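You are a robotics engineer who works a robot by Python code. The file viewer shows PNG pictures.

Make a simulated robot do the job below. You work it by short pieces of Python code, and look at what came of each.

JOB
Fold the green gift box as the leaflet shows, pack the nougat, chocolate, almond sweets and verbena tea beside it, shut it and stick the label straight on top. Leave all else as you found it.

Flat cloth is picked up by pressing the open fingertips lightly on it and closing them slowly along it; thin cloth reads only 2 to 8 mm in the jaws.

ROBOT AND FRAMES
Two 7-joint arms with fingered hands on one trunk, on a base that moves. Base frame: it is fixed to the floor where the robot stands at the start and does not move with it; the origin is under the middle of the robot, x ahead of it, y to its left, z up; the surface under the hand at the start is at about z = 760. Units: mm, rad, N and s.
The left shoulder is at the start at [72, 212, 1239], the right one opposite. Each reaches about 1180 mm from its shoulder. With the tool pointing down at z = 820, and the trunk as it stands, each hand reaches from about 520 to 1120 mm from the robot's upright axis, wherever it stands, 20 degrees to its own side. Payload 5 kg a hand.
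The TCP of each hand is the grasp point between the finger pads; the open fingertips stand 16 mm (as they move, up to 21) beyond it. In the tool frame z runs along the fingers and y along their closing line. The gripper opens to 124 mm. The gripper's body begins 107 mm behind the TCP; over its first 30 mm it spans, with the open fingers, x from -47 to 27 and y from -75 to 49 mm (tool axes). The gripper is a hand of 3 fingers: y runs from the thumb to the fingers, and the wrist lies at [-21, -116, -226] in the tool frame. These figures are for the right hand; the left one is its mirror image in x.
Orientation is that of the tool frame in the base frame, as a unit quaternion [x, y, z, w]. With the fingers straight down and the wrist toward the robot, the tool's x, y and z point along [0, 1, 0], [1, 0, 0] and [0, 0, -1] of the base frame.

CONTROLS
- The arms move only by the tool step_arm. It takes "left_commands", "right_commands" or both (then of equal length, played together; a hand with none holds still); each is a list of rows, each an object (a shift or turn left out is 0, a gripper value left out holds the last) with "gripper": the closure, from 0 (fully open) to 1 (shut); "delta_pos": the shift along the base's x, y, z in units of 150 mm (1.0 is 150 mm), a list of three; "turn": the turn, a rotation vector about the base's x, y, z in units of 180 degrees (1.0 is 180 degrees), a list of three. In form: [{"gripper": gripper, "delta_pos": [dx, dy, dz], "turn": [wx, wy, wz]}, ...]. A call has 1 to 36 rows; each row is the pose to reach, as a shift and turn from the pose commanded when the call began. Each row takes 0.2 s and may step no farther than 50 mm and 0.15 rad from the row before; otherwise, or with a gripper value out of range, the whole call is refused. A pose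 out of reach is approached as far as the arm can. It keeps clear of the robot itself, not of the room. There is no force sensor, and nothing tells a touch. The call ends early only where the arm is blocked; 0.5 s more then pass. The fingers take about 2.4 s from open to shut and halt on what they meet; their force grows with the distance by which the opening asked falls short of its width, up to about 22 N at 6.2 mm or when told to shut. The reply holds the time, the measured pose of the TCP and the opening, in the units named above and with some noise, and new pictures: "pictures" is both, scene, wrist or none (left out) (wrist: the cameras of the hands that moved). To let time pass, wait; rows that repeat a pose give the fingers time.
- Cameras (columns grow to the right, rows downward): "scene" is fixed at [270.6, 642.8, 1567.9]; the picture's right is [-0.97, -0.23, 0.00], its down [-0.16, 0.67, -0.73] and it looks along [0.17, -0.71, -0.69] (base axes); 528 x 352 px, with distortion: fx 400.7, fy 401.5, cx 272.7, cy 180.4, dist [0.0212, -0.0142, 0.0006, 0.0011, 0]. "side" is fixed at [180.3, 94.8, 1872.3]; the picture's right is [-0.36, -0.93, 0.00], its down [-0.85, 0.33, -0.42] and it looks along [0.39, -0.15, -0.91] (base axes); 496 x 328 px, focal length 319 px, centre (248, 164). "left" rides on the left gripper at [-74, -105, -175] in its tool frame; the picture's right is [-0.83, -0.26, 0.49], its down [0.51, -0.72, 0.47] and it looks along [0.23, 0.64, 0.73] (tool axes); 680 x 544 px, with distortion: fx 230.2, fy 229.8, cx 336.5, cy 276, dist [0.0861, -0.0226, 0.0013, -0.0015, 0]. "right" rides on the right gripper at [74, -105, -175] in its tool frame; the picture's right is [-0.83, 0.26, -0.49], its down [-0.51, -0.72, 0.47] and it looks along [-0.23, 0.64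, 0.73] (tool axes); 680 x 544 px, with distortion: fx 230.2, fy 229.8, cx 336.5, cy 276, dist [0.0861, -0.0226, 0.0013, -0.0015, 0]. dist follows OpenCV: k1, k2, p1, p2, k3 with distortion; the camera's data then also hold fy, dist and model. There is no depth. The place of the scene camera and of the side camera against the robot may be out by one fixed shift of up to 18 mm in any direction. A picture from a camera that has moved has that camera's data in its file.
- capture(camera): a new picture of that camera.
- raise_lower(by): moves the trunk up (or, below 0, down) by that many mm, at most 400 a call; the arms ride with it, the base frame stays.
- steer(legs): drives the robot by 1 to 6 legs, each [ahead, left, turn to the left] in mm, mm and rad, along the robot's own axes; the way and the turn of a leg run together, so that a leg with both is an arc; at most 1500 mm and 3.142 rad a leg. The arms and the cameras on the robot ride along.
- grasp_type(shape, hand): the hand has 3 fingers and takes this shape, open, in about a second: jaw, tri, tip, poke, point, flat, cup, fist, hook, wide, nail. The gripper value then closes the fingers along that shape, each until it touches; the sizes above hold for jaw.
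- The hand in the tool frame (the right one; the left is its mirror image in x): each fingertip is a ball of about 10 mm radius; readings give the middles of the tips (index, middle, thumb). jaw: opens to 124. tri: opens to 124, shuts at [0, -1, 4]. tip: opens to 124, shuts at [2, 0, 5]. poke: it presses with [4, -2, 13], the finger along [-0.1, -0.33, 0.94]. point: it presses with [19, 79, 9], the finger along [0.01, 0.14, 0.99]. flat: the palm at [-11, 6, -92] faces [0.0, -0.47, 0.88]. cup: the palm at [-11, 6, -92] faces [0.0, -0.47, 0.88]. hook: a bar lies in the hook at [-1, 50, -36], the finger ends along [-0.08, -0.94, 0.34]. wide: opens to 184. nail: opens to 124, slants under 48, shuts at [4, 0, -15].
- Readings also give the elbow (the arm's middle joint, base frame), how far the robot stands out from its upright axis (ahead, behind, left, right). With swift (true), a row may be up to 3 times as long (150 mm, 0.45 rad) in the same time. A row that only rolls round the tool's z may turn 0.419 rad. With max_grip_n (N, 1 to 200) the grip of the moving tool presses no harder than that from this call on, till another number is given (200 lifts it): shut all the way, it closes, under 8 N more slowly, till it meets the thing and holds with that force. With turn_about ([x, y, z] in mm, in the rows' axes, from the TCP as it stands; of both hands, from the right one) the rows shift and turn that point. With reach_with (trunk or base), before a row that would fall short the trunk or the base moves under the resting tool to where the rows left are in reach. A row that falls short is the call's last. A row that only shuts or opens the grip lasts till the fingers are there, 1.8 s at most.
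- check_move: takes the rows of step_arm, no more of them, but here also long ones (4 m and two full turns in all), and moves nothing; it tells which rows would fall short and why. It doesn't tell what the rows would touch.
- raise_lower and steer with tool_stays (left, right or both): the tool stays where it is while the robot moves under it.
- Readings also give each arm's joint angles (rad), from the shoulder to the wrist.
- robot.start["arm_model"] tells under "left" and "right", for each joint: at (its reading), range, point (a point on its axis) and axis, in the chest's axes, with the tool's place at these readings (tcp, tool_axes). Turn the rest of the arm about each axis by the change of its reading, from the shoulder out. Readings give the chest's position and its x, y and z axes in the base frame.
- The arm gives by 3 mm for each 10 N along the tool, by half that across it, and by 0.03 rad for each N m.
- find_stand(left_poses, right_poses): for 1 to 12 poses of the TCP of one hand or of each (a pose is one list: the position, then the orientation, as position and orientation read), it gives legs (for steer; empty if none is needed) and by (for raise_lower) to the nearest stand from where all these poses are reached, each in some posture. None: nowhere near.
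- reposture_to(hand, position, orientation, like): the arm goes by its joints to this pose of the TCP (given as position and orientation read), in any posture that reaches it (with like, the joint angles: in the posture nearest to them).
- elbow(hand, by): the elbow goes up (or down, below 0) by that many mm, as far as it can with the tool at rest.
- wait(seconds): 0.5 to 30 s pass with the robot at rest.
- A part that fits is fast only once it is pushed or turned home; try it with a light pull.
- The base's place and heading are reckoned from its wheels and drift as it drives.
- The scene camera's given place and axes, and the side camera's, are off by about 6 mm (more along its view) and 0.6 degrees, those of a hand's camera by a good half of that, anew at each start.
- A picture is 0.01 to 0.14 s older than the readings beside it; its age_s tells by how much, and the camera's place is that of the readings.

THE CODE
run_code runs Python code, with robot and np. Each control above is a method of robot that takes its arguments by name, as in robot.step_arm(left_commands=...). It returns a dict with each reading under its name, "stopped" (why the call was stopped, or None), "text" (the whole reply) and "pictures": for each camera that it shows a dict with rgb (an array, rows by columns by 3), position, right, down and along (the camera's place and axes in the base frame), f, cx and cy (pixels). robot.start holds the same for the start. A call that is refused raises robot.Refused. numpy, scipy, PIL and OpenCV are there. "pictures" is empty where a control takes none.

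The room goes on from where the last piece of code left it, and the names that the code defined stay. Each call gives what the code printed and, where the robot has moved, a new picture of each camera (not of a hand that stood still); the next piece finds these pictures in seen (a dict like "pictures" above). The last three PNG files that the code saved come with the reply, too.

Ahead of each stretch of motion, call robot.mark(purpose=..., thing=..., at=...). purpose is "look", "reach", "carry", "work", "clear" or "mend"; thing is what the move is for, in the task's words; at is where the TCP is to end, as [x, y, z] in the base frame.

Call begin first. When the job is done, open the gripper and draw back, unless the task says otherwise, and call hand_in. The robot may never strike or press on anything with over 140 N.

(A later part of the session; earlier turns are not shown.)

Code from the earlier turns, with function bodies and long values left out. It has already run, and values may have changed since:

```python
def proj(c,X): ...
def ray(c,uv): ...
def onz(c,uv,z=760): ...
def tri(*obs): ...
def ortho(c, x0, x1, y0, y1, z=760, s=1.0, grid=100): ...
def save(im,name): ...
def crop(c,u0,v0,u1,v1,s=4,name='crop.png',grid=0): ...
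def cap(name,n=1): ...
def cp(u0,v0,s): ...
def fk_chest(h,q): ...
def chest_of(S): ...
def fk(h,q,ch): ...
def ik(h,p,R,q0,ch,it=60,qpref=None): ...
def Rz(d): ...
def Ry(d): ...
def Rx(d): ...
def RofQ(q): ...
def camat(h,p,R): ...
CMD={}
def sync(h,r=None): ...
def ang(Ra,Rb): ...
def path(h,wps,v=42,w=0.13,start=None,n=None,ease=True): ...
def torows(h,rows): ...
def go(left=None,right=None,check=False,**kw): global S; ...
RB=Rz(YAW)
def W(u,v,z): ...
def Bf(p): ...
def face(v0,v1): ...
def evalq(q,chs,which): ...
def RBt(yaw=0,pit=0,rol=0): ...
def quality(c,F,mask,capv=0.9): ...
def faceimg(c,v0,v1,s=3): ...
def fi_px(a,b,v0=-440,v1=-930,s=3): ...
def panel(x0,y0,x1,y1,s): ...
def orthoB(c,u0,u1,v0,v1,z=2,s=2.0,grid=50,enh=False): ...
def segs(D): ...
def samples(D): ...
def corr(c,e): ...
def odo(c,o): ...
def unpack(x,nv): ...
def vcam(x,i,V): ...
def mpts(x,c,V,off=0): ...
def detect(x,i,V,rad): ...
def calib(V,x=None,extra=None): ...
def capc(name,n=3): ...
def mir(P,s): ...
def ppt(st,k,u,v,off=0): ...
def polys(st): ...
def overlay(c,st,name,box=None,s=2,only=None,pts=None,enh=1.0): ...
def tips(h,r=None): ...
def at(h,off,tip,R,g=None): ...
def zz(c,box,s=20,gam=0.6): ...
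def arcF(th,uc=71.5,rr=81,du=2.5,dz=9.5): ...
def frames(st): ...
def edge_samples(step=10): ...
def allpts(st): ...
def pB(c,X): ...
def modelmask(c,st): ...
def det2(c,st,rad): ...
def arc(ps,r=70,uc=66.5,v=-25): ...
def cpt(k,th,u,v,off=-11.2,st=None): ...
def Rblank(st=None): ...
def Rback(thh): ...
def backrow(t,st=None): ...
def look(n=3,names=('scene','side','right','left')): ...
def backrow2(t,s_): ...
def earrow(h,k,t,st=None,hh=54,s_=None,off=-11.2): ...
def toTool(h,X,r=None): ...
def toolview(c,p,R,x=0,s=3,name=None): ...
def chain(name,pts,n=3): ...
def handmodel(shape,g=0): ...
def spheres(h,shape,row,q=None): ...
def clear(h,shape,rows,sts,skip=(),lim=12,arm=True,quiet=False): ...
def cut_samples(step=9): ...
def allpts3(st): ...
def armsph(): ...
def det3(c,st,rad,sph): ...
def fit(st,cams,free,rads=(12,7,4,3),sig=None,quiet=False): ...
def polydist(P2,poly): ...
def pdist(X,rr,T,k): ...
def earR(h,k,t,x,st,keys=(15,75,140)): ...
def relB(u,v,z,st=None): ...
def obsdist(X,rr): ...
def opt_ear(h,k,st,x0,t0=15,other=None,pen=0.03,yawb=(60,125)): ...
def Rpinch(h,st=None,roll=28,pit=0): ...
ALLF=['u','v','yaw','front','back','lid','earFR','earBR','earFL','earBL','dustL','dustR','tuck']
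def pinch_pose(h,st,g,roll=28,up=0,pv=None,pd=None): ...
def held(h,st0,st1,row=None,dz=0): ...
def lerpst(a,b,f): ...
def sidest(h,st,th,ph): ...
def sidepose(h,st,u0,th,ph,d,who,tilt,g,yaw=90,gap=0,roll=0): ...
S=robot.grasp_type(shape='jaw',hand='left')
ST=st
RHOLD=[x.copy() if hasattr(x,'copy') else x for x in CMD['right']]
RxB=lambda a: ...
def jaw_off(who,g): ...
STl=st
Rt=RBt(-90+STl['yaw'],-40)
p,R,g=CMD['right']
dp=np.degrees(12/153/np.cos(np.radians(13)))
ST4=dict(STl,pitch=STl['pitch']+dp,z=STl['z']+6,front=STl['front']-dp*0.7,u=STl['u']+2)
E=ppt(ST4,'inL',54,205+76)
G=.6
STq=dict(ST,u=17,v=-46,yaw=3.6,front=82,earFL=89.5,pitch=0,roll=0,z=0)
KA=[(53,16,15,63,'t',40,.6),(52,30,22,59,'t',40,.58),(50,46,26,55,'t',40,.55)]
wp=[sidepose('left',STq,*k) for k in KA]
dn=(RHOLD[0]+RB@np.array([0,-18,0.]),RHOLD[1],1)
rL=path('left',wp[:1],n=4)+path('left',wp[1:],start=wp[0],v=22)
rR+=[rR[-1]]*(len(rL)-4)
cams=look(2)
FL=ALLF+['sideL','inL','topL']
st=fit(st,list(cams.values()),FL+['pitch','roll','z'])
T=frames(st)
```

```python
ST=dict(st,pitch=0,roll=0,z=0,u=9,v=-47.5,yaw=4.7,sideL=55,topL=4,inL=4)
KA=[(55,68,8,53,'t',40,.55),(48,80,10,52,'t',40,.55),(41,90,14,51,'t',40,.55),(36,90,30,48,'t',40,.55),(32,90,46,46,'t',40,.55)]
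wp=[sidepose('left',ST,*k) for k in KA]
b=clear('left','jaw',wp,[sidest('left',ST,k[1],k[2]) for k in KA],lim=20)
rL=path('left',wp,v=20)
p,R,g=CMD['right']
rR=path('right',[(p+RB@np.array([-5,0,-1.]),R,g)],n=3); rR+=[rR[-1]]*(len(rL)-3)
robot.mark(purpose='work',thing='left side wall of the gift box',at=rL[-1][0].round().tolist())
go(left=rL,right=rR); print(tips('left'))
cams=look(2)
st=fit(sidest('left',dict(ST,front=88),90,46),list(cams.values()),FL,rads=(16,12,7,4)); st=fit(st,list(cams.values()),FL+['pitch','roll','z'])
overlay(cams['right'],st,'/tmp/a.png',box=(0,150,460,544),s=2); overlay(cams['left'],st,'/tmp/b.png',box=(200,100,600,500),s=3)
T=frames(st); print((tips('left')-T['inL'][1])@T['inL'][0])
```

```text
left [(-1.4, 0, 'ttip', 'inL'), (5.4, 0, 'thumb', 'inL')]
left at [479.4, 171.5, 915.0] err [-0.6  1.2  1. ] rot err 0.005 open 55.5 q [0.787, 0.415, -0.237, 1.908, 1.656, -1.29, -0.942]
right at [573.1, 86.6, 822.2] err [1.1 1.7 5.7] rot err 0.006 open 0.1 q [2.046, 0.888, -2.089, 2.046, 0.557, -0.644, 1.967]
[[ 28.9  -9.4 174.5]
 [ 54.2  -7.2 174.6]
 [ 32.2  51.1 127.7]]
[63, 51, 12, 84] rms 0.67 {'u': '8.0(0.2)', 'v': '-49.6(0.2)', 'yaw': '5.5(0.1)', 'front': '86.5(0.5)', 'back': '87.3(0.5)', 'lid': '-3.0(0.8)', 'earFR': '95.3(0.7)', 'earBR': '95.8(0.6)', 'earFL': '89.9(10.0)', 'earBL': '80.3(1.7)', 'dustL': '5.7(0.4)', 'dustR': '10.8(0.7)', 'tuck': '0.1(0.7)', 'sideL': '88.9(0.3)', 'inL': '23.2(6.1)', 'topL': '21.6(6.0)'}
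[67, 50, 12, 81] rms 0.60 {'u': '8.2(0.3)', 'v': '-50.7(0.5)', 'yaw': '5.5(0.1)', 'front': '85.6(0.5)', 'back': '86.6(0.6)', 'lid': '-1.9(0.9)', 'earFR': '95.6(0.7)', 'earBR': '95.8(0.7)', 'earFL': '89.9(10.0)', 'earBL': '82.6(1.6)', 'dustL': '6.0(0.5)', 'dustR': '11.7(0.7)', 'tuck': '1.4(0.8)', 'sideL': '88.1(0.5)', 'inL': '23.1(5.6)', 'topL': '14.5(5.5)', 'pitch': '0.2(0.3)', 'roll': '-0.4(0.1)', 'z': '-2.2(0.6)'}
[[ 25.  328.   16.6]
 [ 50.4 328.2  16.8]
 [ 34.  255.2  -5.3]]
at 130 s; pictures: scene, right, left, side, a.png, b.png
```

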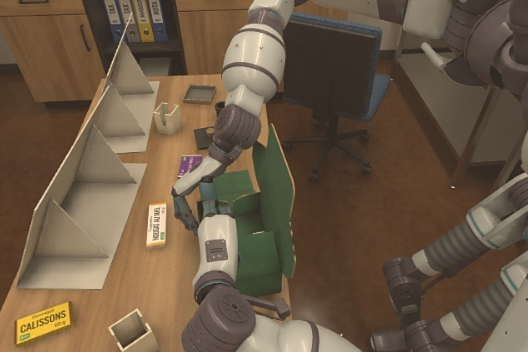

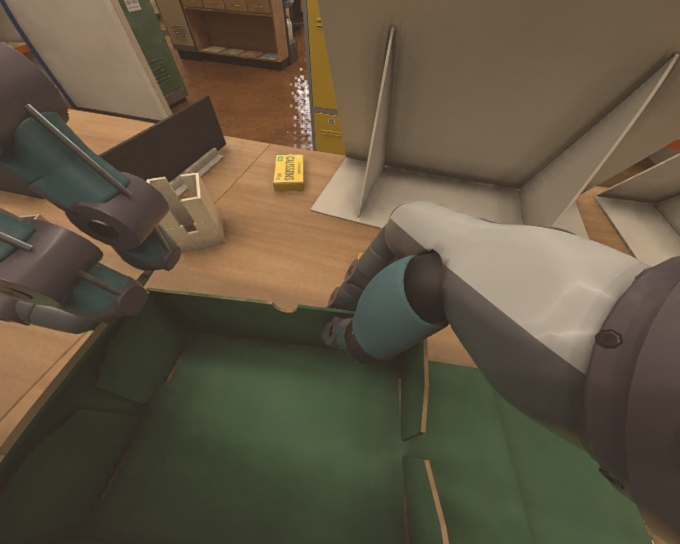

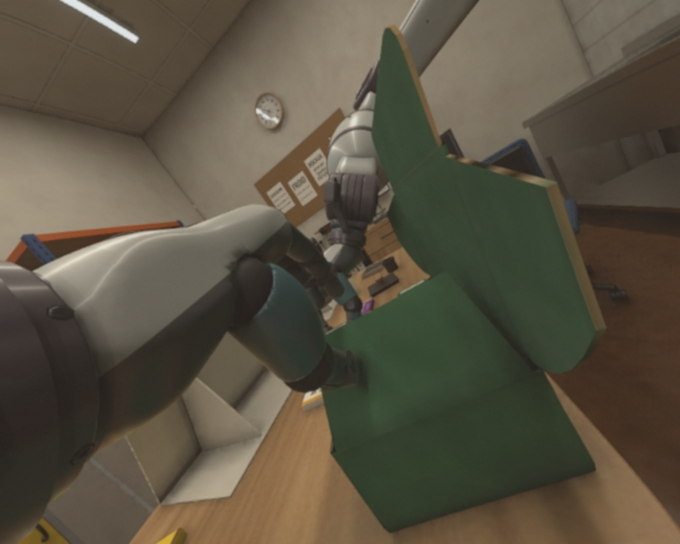

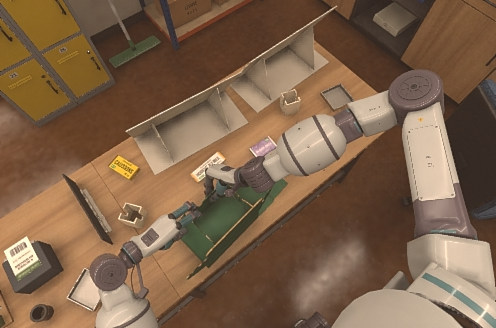

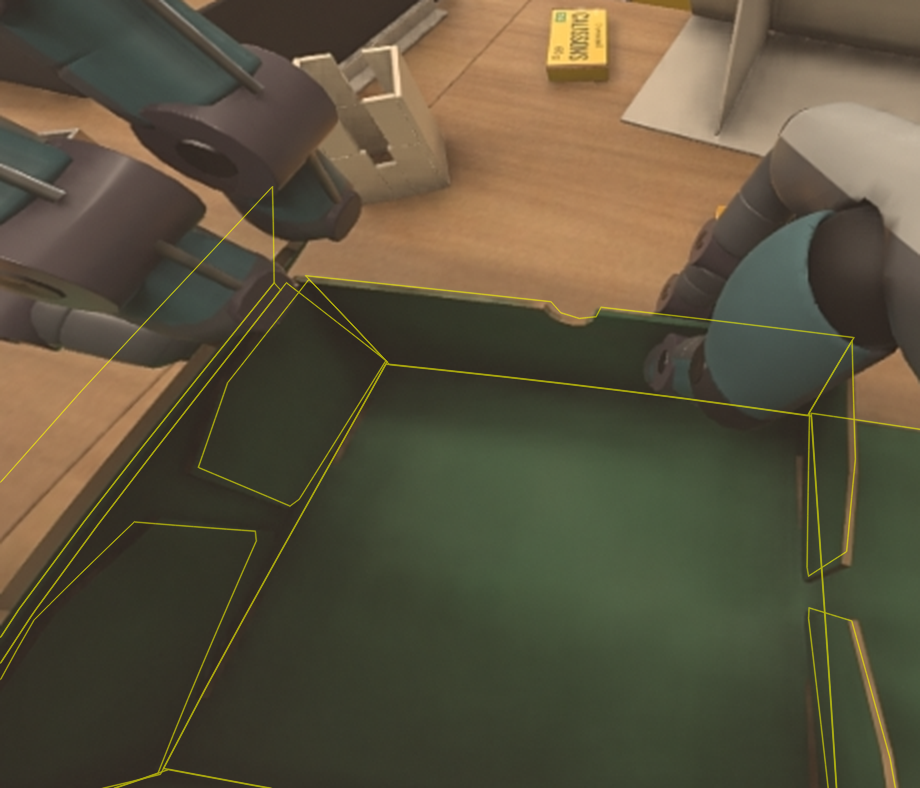

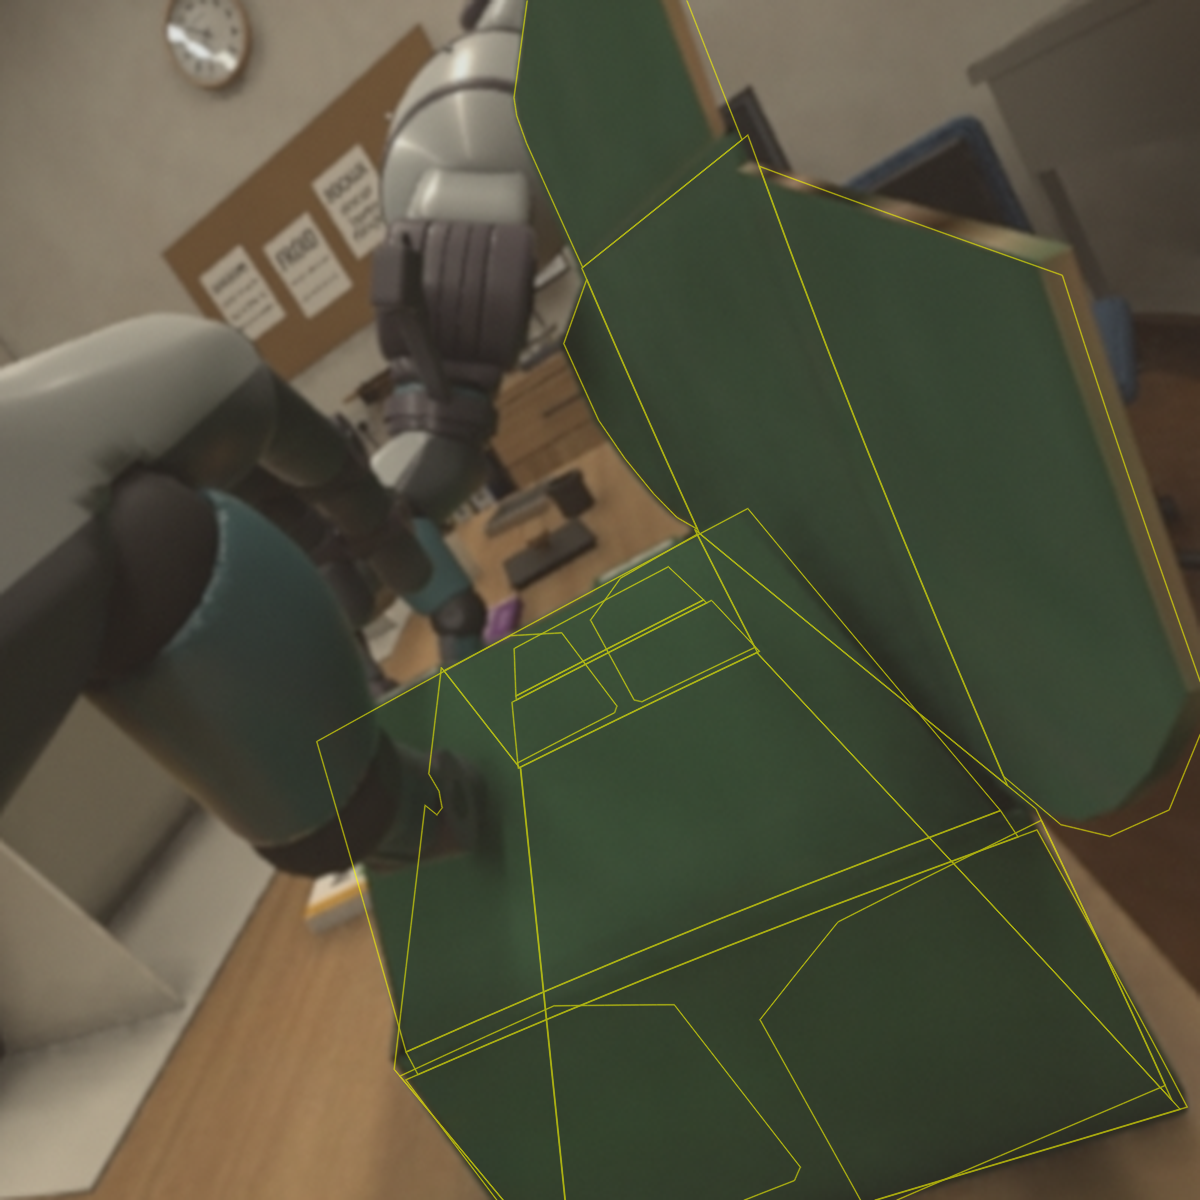

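```python
ST=dict(st,pitch=0,roll=0,z=0,u=8.2,v=-49.8,yaw=5.5,sideL=89,topL=23,inL=23,earFL=90,earBL=90,front=86.5,back=87.3)
def thumb_g(h,st,k,gap=1.5):
    s='L' if h=='left' else 'R'; T=frames(sidest(h,st,k[1],k[2]))['side'+s]; best=None
    for g in np.arange(0.2,1.001,0.01):
        p,R,_=sidepose(h,st,*k[:6],g); X=Bf(p+R@np.array(jaw_off('t',g)))
        d=-((X-T[1])@T[0])[2]-11.5
        if best is None or abs(d-gap)<best[0]: best=(abs(d-gap),g)
    return round(float(best[1]),2)
KB=[((30,90,54,45,'t',40,.72),2),((27,90,60,44,'t',40,.93),3),((24,90,64,72,'f',22,.93),3),((20,90,74,70,'f',10,.7),3),((16,90,88,68,'f',8,.46),3)]
for k,gap,n in [((12,90,110,64,'f',14),5,2),((8,90,135,61,'f',10),2,2)]:
    KB.append((k+(thumb_g('left',ST,k,gap),),n))
print(KB)
def keyrows(h,st,KK,k0):
    rows=[];sts=[]; 
    for k,n in KK:
        if k[4]!=k0[4]:   # hand-over: straight blend
            rr=path(h,[sidepose(h,st,*k)],start=sidepose(h,st,*k0),n=n,ease=False); rows+=rr
            sts+=[sidest(h,st,k0[1]+(k[1]-k0[1])*f,k0[2]+(k[2]-k0[2])*f) for f in np.arange(1,len(rr)+1)/len(rr)]
        else:
            for f in np.arange(1,n+1)/n:
                kk=[a if isinstance(a,str) else a+(b-a)*f for a,b in zip(k0,k)]
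                rows.append(list(sidepose(h,st,*kk))); sts.append(sidest(h,st,kk[1],kk[2]))
        k0=k
    return rows,sts
rL,sts=keyrows('left',ST,KB,(32,90,46,46,'t',40,.55))
al=[CMD['left']]+rL
for i,(r,s) in enumerate(zip(rL,sts)):
    b=clear('left','jaw',[r],s,lim=9,quiet=True); print(i,Bf(r[0]).round(),round(r[2],2),'step %.0f %.2f'%(np.linalg.norm(r[0]-al[i][0]),ang(r[1],al[i][1])),sorted([(d,*kk) for kk,(d,i) in b.items()])[:5])
b=clear('left','jaw',rL,sts,lim=30,skip=[('*',k) for k in('inL','topL','sideL','earFL','earBL')])
nm,X,rr,q=spheres('right','jaw',CMD['right'],np.array(S['right_joint angles']))
print(min((np.linalg.norm(spheres('left','jaw',r)[1][:,None]-X,axis=-1)-rr-spheres('left','jaw',r)[2][:,None]).min() for r in rL))
```

```text
[((30, 90, 54, 45, 't', 40, 0.72), 2), ((27, 90, 60, 44, 't', 40, 0.93), 3), ((24, 90, 64, 72, 'f', 22, 0.93), 3), ((20, 90, 74, 70, 'f', 10, 0.7), 3), ((16, 90, 88, 68, 'f', 8, 0.46), 3), ((12, 90, 110, 64, 'f', 14, 0.48), 2), ((8, 90, 135, 61, 'f', 10, 0.61), 2)]
0 [ 33.  21. 149.] 0.64 step 6 0.01 [(-0.9, 'ttip', 'inL')]
1 [ 31.  23. 143.] 0.72 step 6 0.00 [(-0.9, 'ttip', 'inL')]
2 [ 30.  25. 140.] 0.79 step 5 0.00 [(-0.9, 'ttip', 'inL'), (6.0, 'itip', 'inL'), (6.0, 'mtip', 'inL')]
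3 [ 29.  27. 136.] 0.86 step 5 0.00 [(-0.8, 'ttip', 'inL'), (4.2, 'mtip', 'inL'), (4.3, 'itip', 'inL')]
4 [ 28.  30. 132.] 0.93 step 5 0.00 [(-0.8, 'ttip', 'inL'), (4.2, 'mtip', 'inL'), (4.3, 'itip', 'inL')]
5 [ 26.  28. 131.] 0.93 step 3 0.10 [(0.1, 'ttip', 'inL'), (2.7, 'mtip', 'inL'), (2.8, 'itip', 'inL')]
6 [ 24.  27. 129.] 0.93 step 3 0.10 [(1.0, 'ttip', 'inL'), (1.2, 'mtip', 'inL'), (1.3, 'itip', 'inL'), (8.3, 'middle', 'inL')]
7 [ 21.  26. 128.] 0.93 step 3 0.10 [(-0.3, 'mtip', 'inL'), (-0.2, 'itip', 'inL'), (1.9, 'ttip', 'inL'), (6.6, 'middle', 'inL')]
8 [ 20.  29. 124.] 0.85 step 5 0.07 [(-0.3, 'mtip', 'inL'), (-0.1, 'itip', 'inL'), (3.2, 'ttip', 'inL'), (6.7, 'middle', 'inL')]
9 [ 18.  32. 120.] 0.78 step 5 0.07 [(-0.3, 'mtip', 'inL'), (-0.1, 'itip', 'inL'), (4.7, 'ttip', 'inL'), (6.7, 'middle', 'inL')]
10 [ 17.  35. 117.] 0.7 step 5 0.07 [(-0.3, 'mtip', 'inL'), (0.0, 'itip', 'inL'), (6.3, 'ttip', 'inL'), (6.7, 'middle', 'inL'), (8.9, 'ttip', 'topL')]
11 [ 15.  38. 111.] 0.62 step 7 0.01 [(-0.3, 'mtip', 'inL'), (0.1, 'itip', 'inL'), (2.9, 'ttip', 'inL'), (2.9, 'ttip', 'topL'), (6.9, 'middle', 'inL')]
12 [ 13.  41. 105.] 0.54 step 7 0.01 [(-0.2, 'mtip', 'inL'), (0.2, 'itip', 'inL'), (3.0, 'ttip', 'topL'), (3.1, 'ttip', 'inL'), (3.6, 'ttip', 'sideL')]
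13 [ 12.  45. 100.] 0.46 step 7 0.01 [(-0.2, 'mtip', 'inL'), (0.3, 'itip', 'inL'), (6.9, 'ttip', 'sideL'), (6.9, 'ttip', 'topL'), (7.2, 'middle', 'inL')]
14 [10. 45. 85.] 0.47 step 15 0.05 [(-0.1, 'mtip', 'inL'), (0.3, 'itip', 'inL'), (3.8, 'ttip', 'sideL'), (6.2, 'ttip', 'earFL'), (6.4, 'ttip', 'topL')]
15 [ 8. 46. 71.] 0.48 step 14 0.05 [(0.1, 'mtip', 'inL'), (0.2, 'itip', 'inL'), (4.2, 'ttip', 'sideL'), (6.2, 'ttip', 'earFL'), (6.5, 'middle', 'inL')]
16 [ 5. 47. 60.] 0.54 step 11 0.03 [(0.2, 'itip', 'inL'), (0.2, 'mtip', 'inL'), (1.5, 'ttip', 'sideL'), (3.5, 'ttip', 'earFL'), (5.1, 'thumb', 'sideL')]
17 [ 3. 50. 51.] 0.61 step 10 0.03 [(0.2, 'itip', 'inL'), (0.3, 'mtip', 'inL'), (1.1, 'ttip', 'sideL'), (3.2, 'ttip', 'earFL'), (4.9, 'thumb', 'sideL')]
left []
87.59417196539023
at 130 s; pictures: none, as the robot has not moved
```

```python
KB=[((30,90,54,45,'t',40,.72),2),((27,90,60,44,'t',40,.93),4),((24,90,64,72,'f',22,.93),3),((20,90,74,70,'f',8,.7),3),((16,90,88,68,'f',3,.46),4)]
rL,sts=keyrows('left',ST,KB,(32,90,46,46,'t',40,.55))
robot.mark(purpose='work',thing='left inner flap of the gift box',at=rL[-1][0].round().tolist())
go(left=rL); print(tips('left'),S['left_fingertips'])
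cams=look(2)
FL=['u','v','yaw','front','back','lid','earFR','earBR','dustL','dustR','tuck','sideL','inL','topL']
st=fit(sidest('left',ST,89,88),list(cams.values()),FL,rads=(12,7,4),sig={'topL':3})
overlay(cams['right'],st,'/tmp/a.png',box=(0,150,460,544),s=2); overlay(cams['left'],st,'/tmp/b.png',box=(200,100,600,500),s=3)
T=frames(st); print((tips('left')-T['inL'][1])@T['inL'][0])
```

```text
left at [449.0, 184.9, 865.2] err [-0.5  0.2  1.8] rot err 0.001 open 53.0 q [0.984, 0.536, -0.538, 2.019, 1.232, -1.518, -0.578]
[[  6.2   2.5 102.8]
 [ 30.7  11.7 102.2]
 [  7.3  81.8 100.4]] [[-9.1, 42.4, 4.7], [16.2, 35.6, 4.9], [-0.4, -36.5, 2.9]]
[59, 39, 14, 88] rms 0.73 {'u': '8.9(0.3)', 'v': '-51.7(0.2)', 'yaw': '5.4(0.1)', 'front': '85.6(0.5)', 'back': '86.2(0.5)', 'lid': '-1.6(0.7)', 'earFR': '96.6(0.7)', 'earBR': '96.7(0.7)', 'dustL': '6.2(0.6)', 'dustR': '11.8(0.7)', 'tuck': '2.0(1.2)', 'sideL': '86.5(0.4)', 'inL': '41.6(9.9)', 'topL': '43.5(2.7)'}
[[  2.4 276.4  -5.2]
 [ 27.7 269.6  -5.6]
 [ 10.9 198.  -14.4]]
at 134 s; pictures: scene, left, side, a.png, b.png
```

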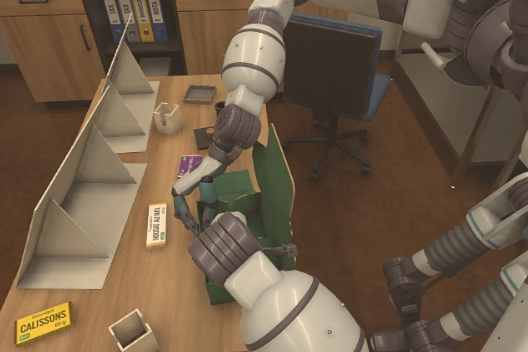

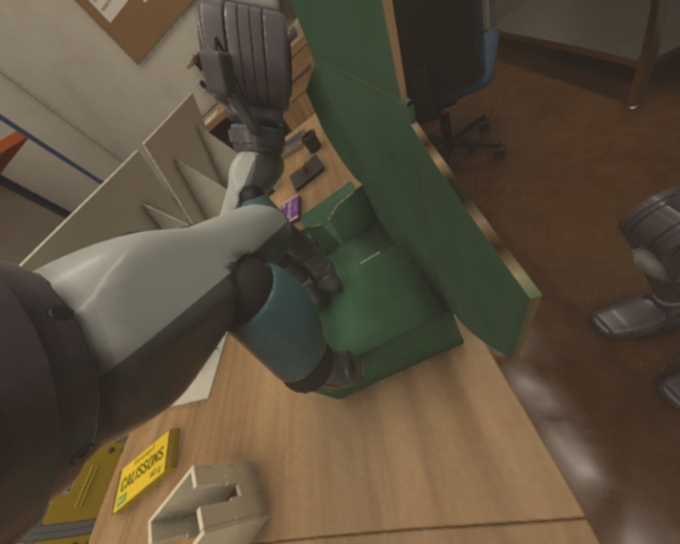

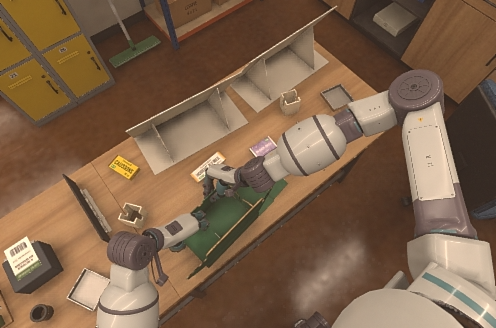

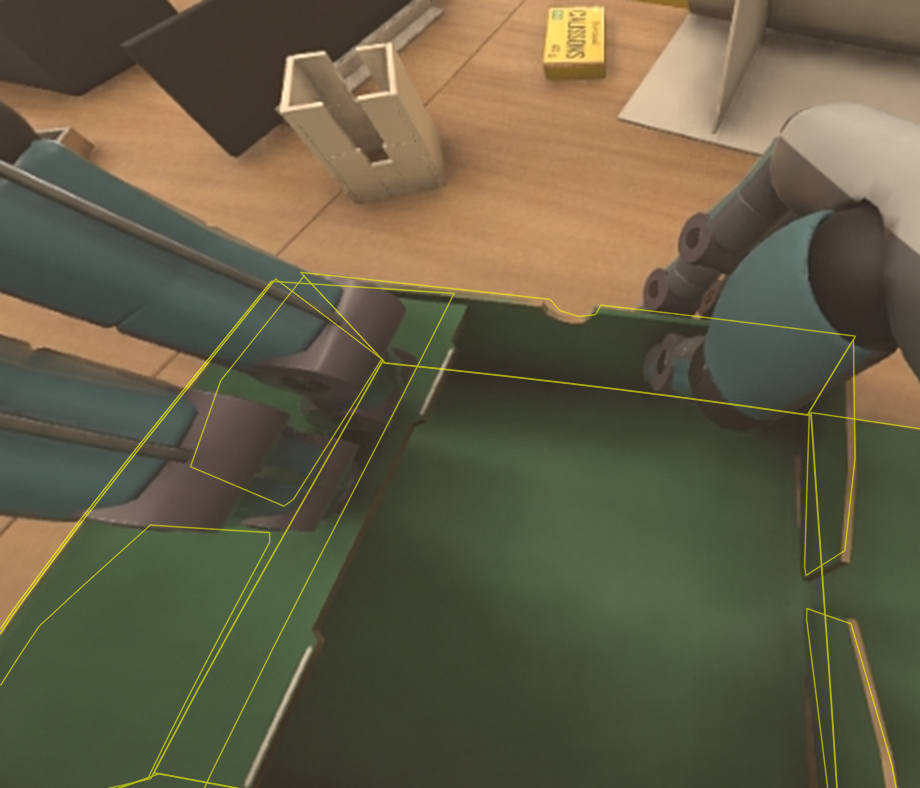

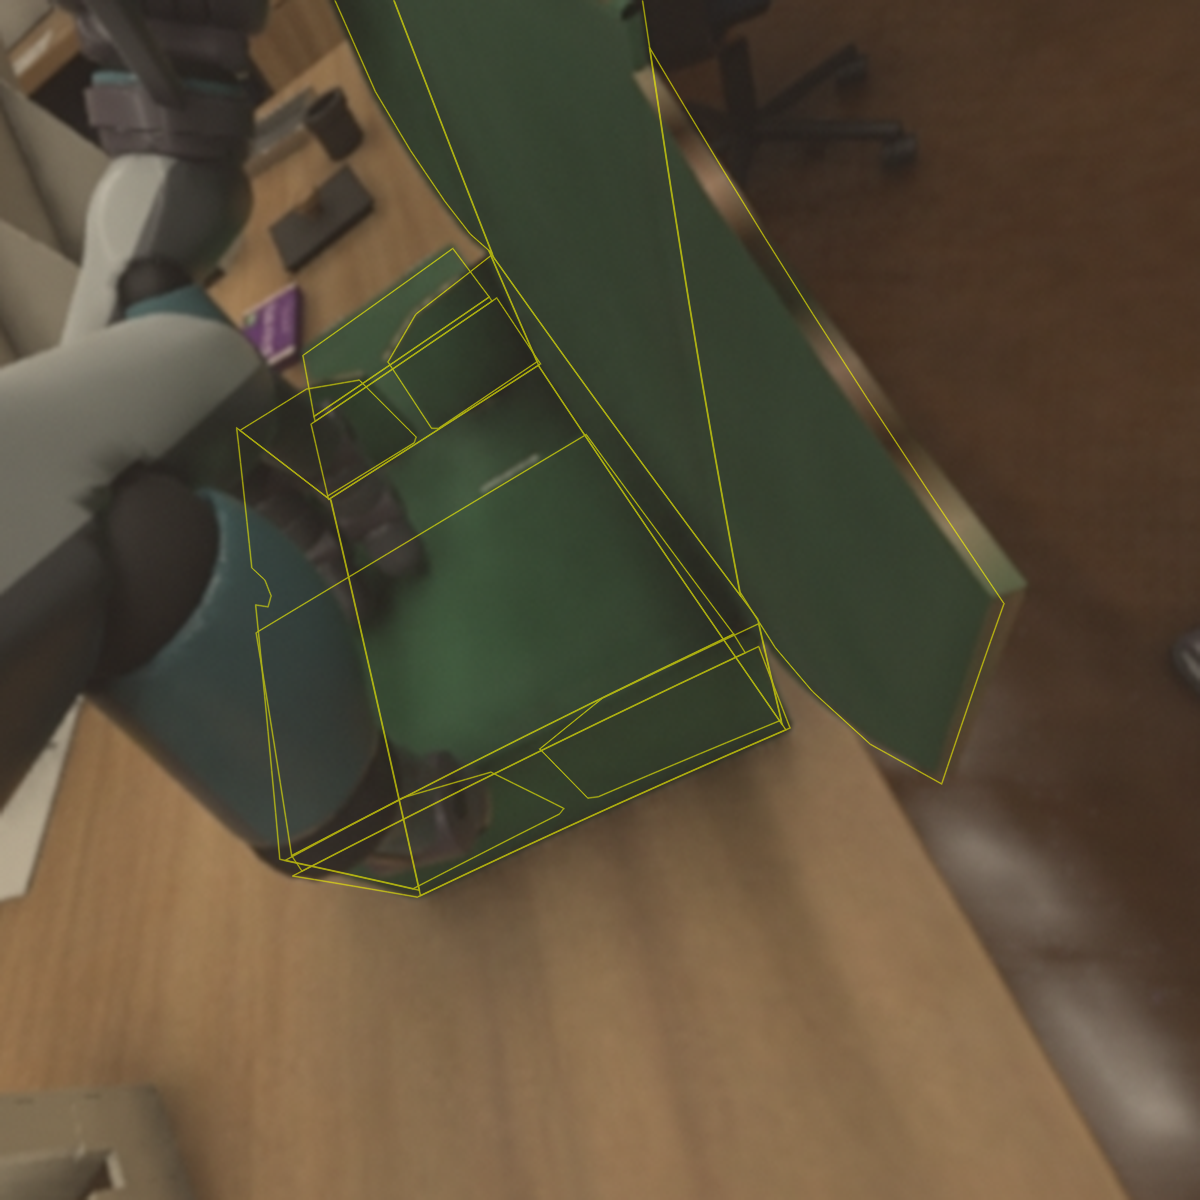

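```python
r=robot.capture(camera='left'); print([k for k in r]); print(r.get('left_fingertips'),r.get('left_opening'),r.get('left_position'))
st=fit(sidest('left',dict(st),88,90),list(cams.values()),FL,rads=(7,4,3),sig={'topL':15})
overlay(cams['right'],st,'/tmp/a.png',box=(0,250,300,544),s=4)
```

```text
['stopped', 'text', 'taken', 'pictures']
None None None
[61, 39, 14, 87] rms 0.72 {'u': '8.8(0.3)', 'v': '-51.8(0.2)', 'yaw': '5.4(0.1)', 'front': '85.6(0.5)', 'back': '86.0(0.5)', 'lid': '-1.6(0.7)', 'earFR': '96.6(0.7)', 'earBR': '96.8(0.7)', 'dustL': '6.4(0.5)', 'dustR': '12.1(0.7)', 'tuck': '3.0(1.1)', 'sideL': '86.6(0.4)', 'inL': '42.5(9.9)', 'topL': '41.3(5.5)'}
at 134 s; pictures: a.png
```

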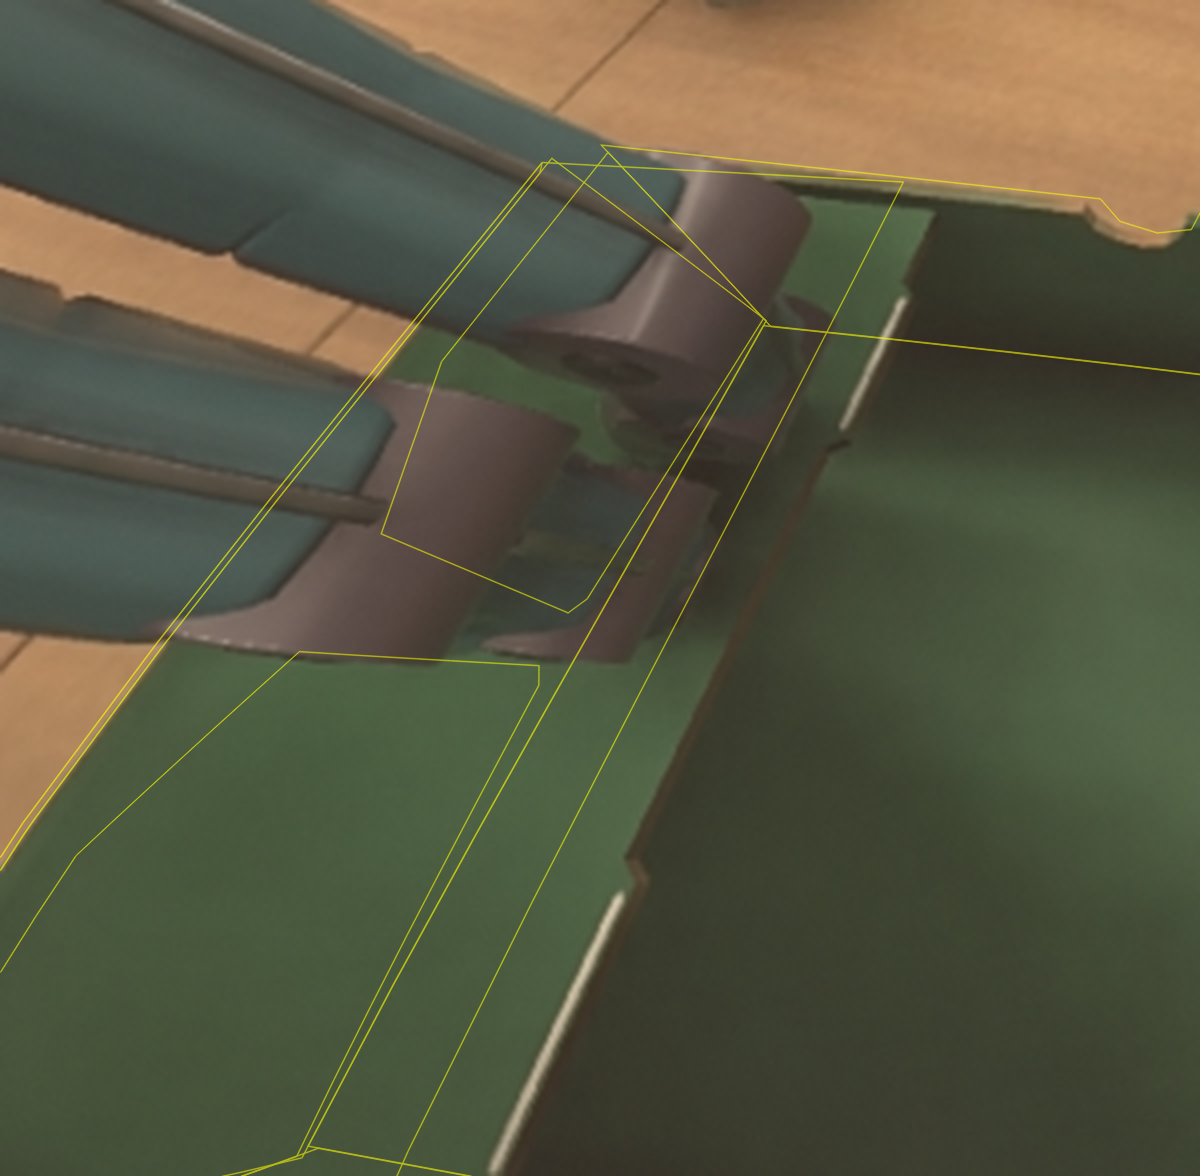

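```python
ST=dict(ST,u=8.7,v=-51,yaw=5.4,front=85.8,back=86.3)
KB=[((14,90,100,66,'f',6,.40),2),((12,90,116,64,'f',12,.47),2),((8,90,136,61,'f',10,.59),3)]
rL,sts=keyrows('left',ST,KB,(16,90,88,68,'f',3,.46))
robot.mark(purpose='work',thing='left inner flap of the gift box',at=rL[-1][0].round().tolist())
go(left=rL); print(tips('left'),S['left_fingertips'],S['right_position'])
cams=look(2)
st=fit(sidest('left',ST,88,137),list(cams.values()),FL,rads=(16,12,7,4),sig={'topL':15})
overlay(cams['right'],st,'/tmp/a.png',box=(0,250,340,544),s=3); overlay(cams['left'],st,'/tmp/b.png',box=(200,100,600,500),s=3)
T=frames(st); print((tips('left')-T['inL'][1])@T['inL'][0],(tips('left')-T['sideL'][1])@T['sideL'][0])
```

```text
left at [440.3, 185.6, 811.4] err [-0.1 -1.   1.4] rot err 0.006 open 50.1 q [0.841, 0.557, -0.483, 1.981, 1.285, -1.37, -0.731]
[[-1.5 13.5 53. ]
 [22.6 13.3 53.4]
 [ 0.3 80.8 41.1]] [[-8.1, 35.0, 4.8], [15.9, 37.5, 4.7], [0.1, -32.9, 4.5]] [572.4, 86.0, 819.6]
[56, 33, 18, 44] rms 0.60 {'u': '8.2(0.3)', 'v': '-50.9(0.4)', 'yaw': '5.5(0.1)', 'front': '85.5(0.5)', 'back': '86.6(0.5)', 'lid': '-2.9(0.8)', 'earFR': '95.7(0.7)', 'earBR': '96.1(0.8)', 'dustL': '6.6(0.6)', 'dustR': '12.3(0.7)', 'tuck': '5.0(1.0)', 'sideL': '86.6(0.6)', 'inL': '68.3(9.8)', 'topL': '57.0(6.1)'}
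[[ -3.5 272.5  -0.6]
 [ 20.5 274.3  -2.3]
 [  4.7 222.   44.8]] [[ -3.5 168.5  58. ]
 [ 20.5 168.8  60.5]
 [  4.7 160.6  -9.4]]
at 136 s; pictures: scene, left, side, a.png, b.png
```

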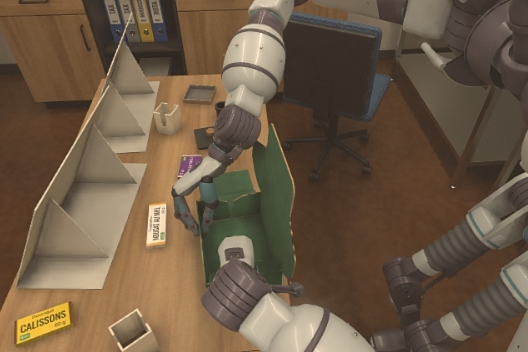

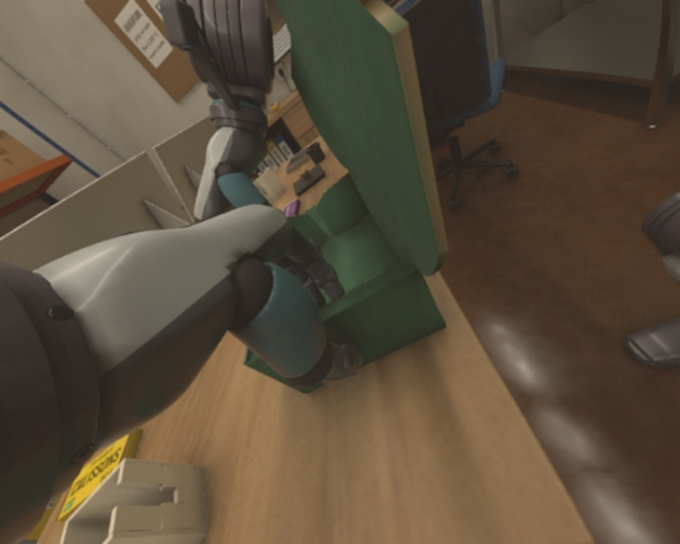

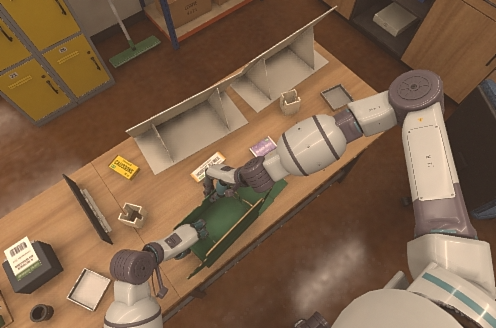

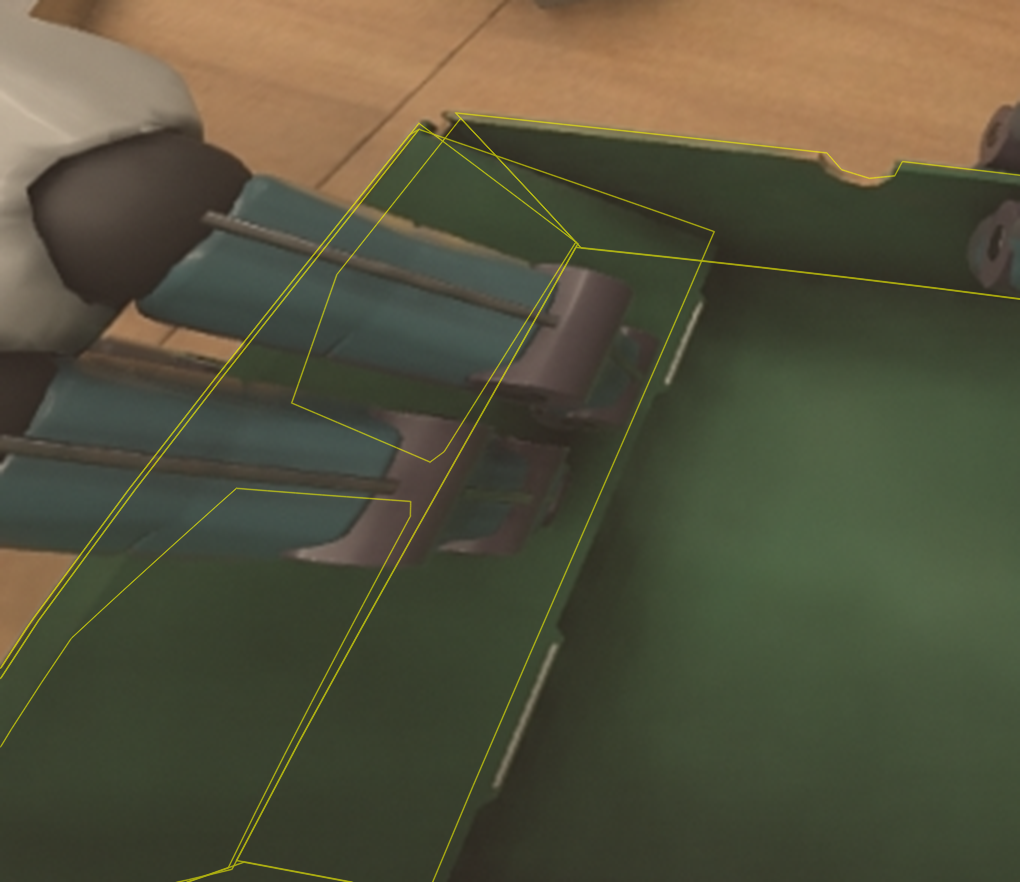

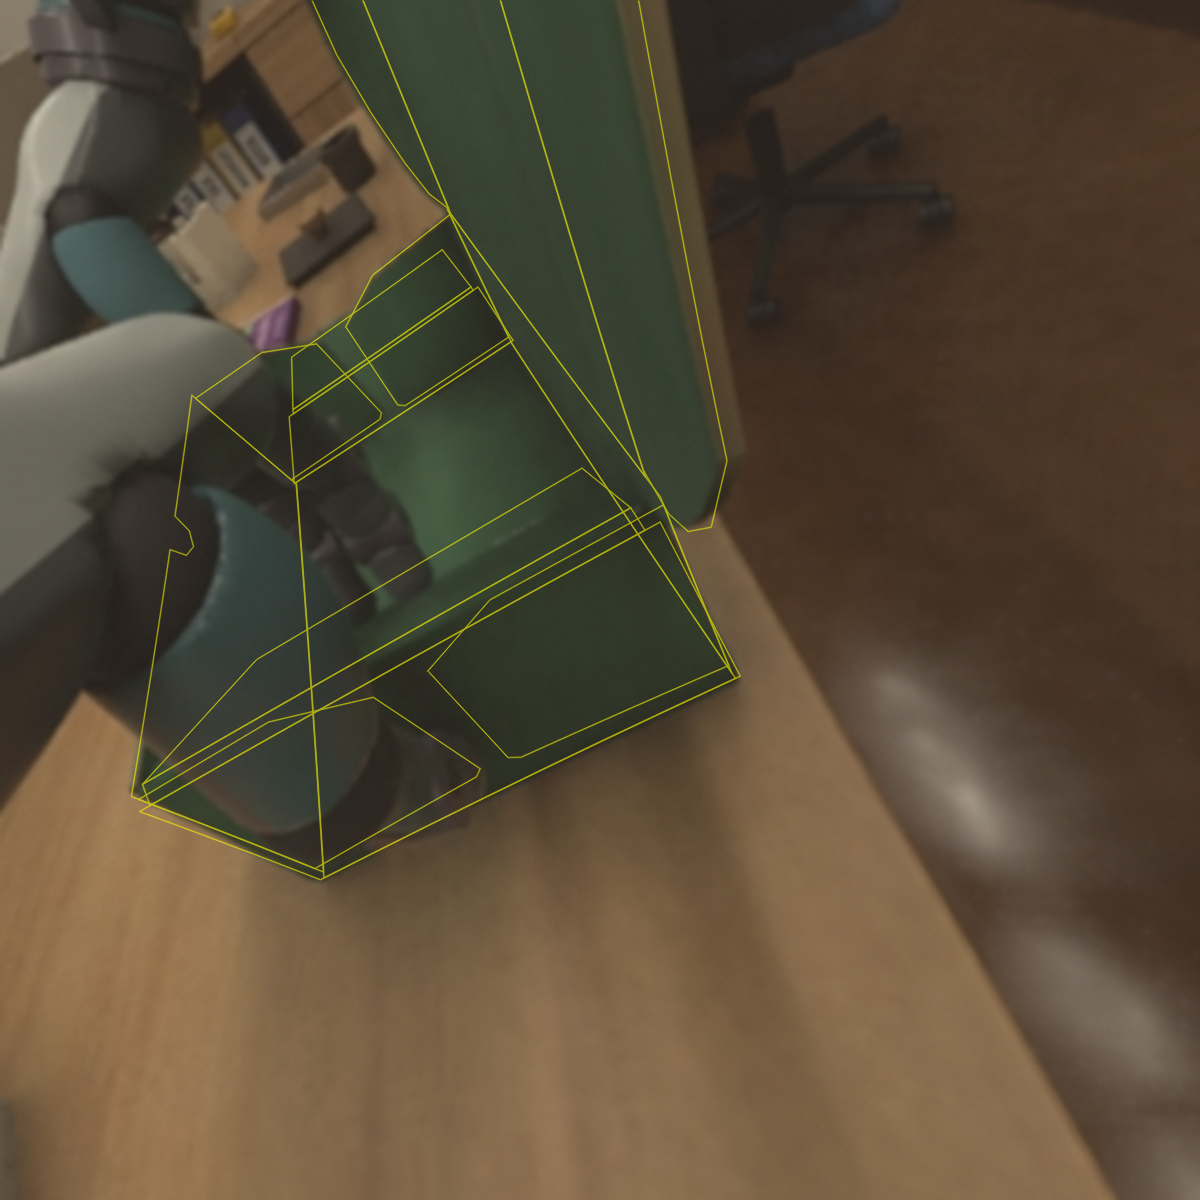

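```python
KB=[]
for k,n in [((6,90,156,58,'f',5),2),((3,90,170,57,'f',2),2),((2,90,179,56,'f',0),2)]:
    KB.append((k+(thumb_g('left',ST,k,1.0),),n))
print(KB)
rL,sts=keyrows('left',ST,KB,(8,90,136,61,'f',10,.59))
b=clear('left','jaw',rL,sts,lim=25,skip=[('*',k) for k in('inL','topL','sideL','earFL','earBL')])
robot.mark(purpose='work',thing='left inner flap of the gift box',at=rL[-1][0].round().tolist())
go(left=rL+[[rL[-1][0],rL[-1][1],1.0]]); print(tips('left'),S['left_fingertips'],S['right_position'])
cams=look(2)
st=fit(sidest('left',ST,90,180),list(cams.values()),FL,rads=(7,4),sig={'topL':5,'inL':5})
overlay(cams['right'],st,'/tmp/a.png',box=(0,250,340,544),s=3); overlay(cams['right'],None,'/tmp/c.png',box=(40,270,260,544),s=4,enh=2.5); overlay(cams['left'],st,'/tmp/b.png',box=(200,100,600,500),s=3)
T=frames(st); print((tips('left')-T['sideL'][1])@T['sideL'][0])
```

```text
[((6, 90, 156, 58, 'f', 5, 0.76), 2), ((3, 90, 170, 57, 'f', 2, 0.86), 2), ((2, 90, 179, 56, 'f', 0, 0.93), 2)]
left [(17.8, 5, 'mtip', 'base'), (17.9, 5, 'itip', 'base'), (19.9, 5, 'ttip', 'base'), (20.1, 5, 'mtip', 'table'), (20.2, 5, 'itip', 'table'), (20.2, 5, 'ttip', 'table'), (24.9, 5, 'middle', 'base'), (25.0, 5, 'cam', 'dustL')]
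left at [429.1, 196.9, 796.2] err [ 0.3 -0.2  1.1] rot err 0.003 open 28.1 q [0.894, 0.571, -0.567, 2.0, 1.166, -1.459, -0.648]
[[-10.2  40.   31.8]
 [ 13.8  41.5  31.7]
 [ -6.6  81.6  33.5]] [[-9.0, 23.0, 4.4], [15.1, 23.8, 4.6], [-1.4, -18.0, 2.7]] [572.6, 85.7, 819.4]
[45, 26, 20, 33] rms 0.58 {'u': '8.5(0.4)', 'v': '-50.9(0.5)', 'yaw': '5.5(0.1)', 'front': '86.5(0.5)', 'back': '86.8(0.5)', 'lid': '-3.3(0.8)', 'earFR': '95.8(0.8)', 'earBR': '96.4(0.8)', 'dustL': '6.6(0.7)', 'dustR': '13.1(0.7)', 'tuck': '4.7(1.6)', 'sideL': '86.4(0.6)', 'inL': '90.0(5.0)', 'topL': '90.7(5.0)'}
[[-10.  148.9  29.5]
 [ 14.1 148.7  30.3]
 [ -2.4 153.1 -11.3]]
at 138 s; pictures: scene, left, side, a.png, c.png, b.png
```

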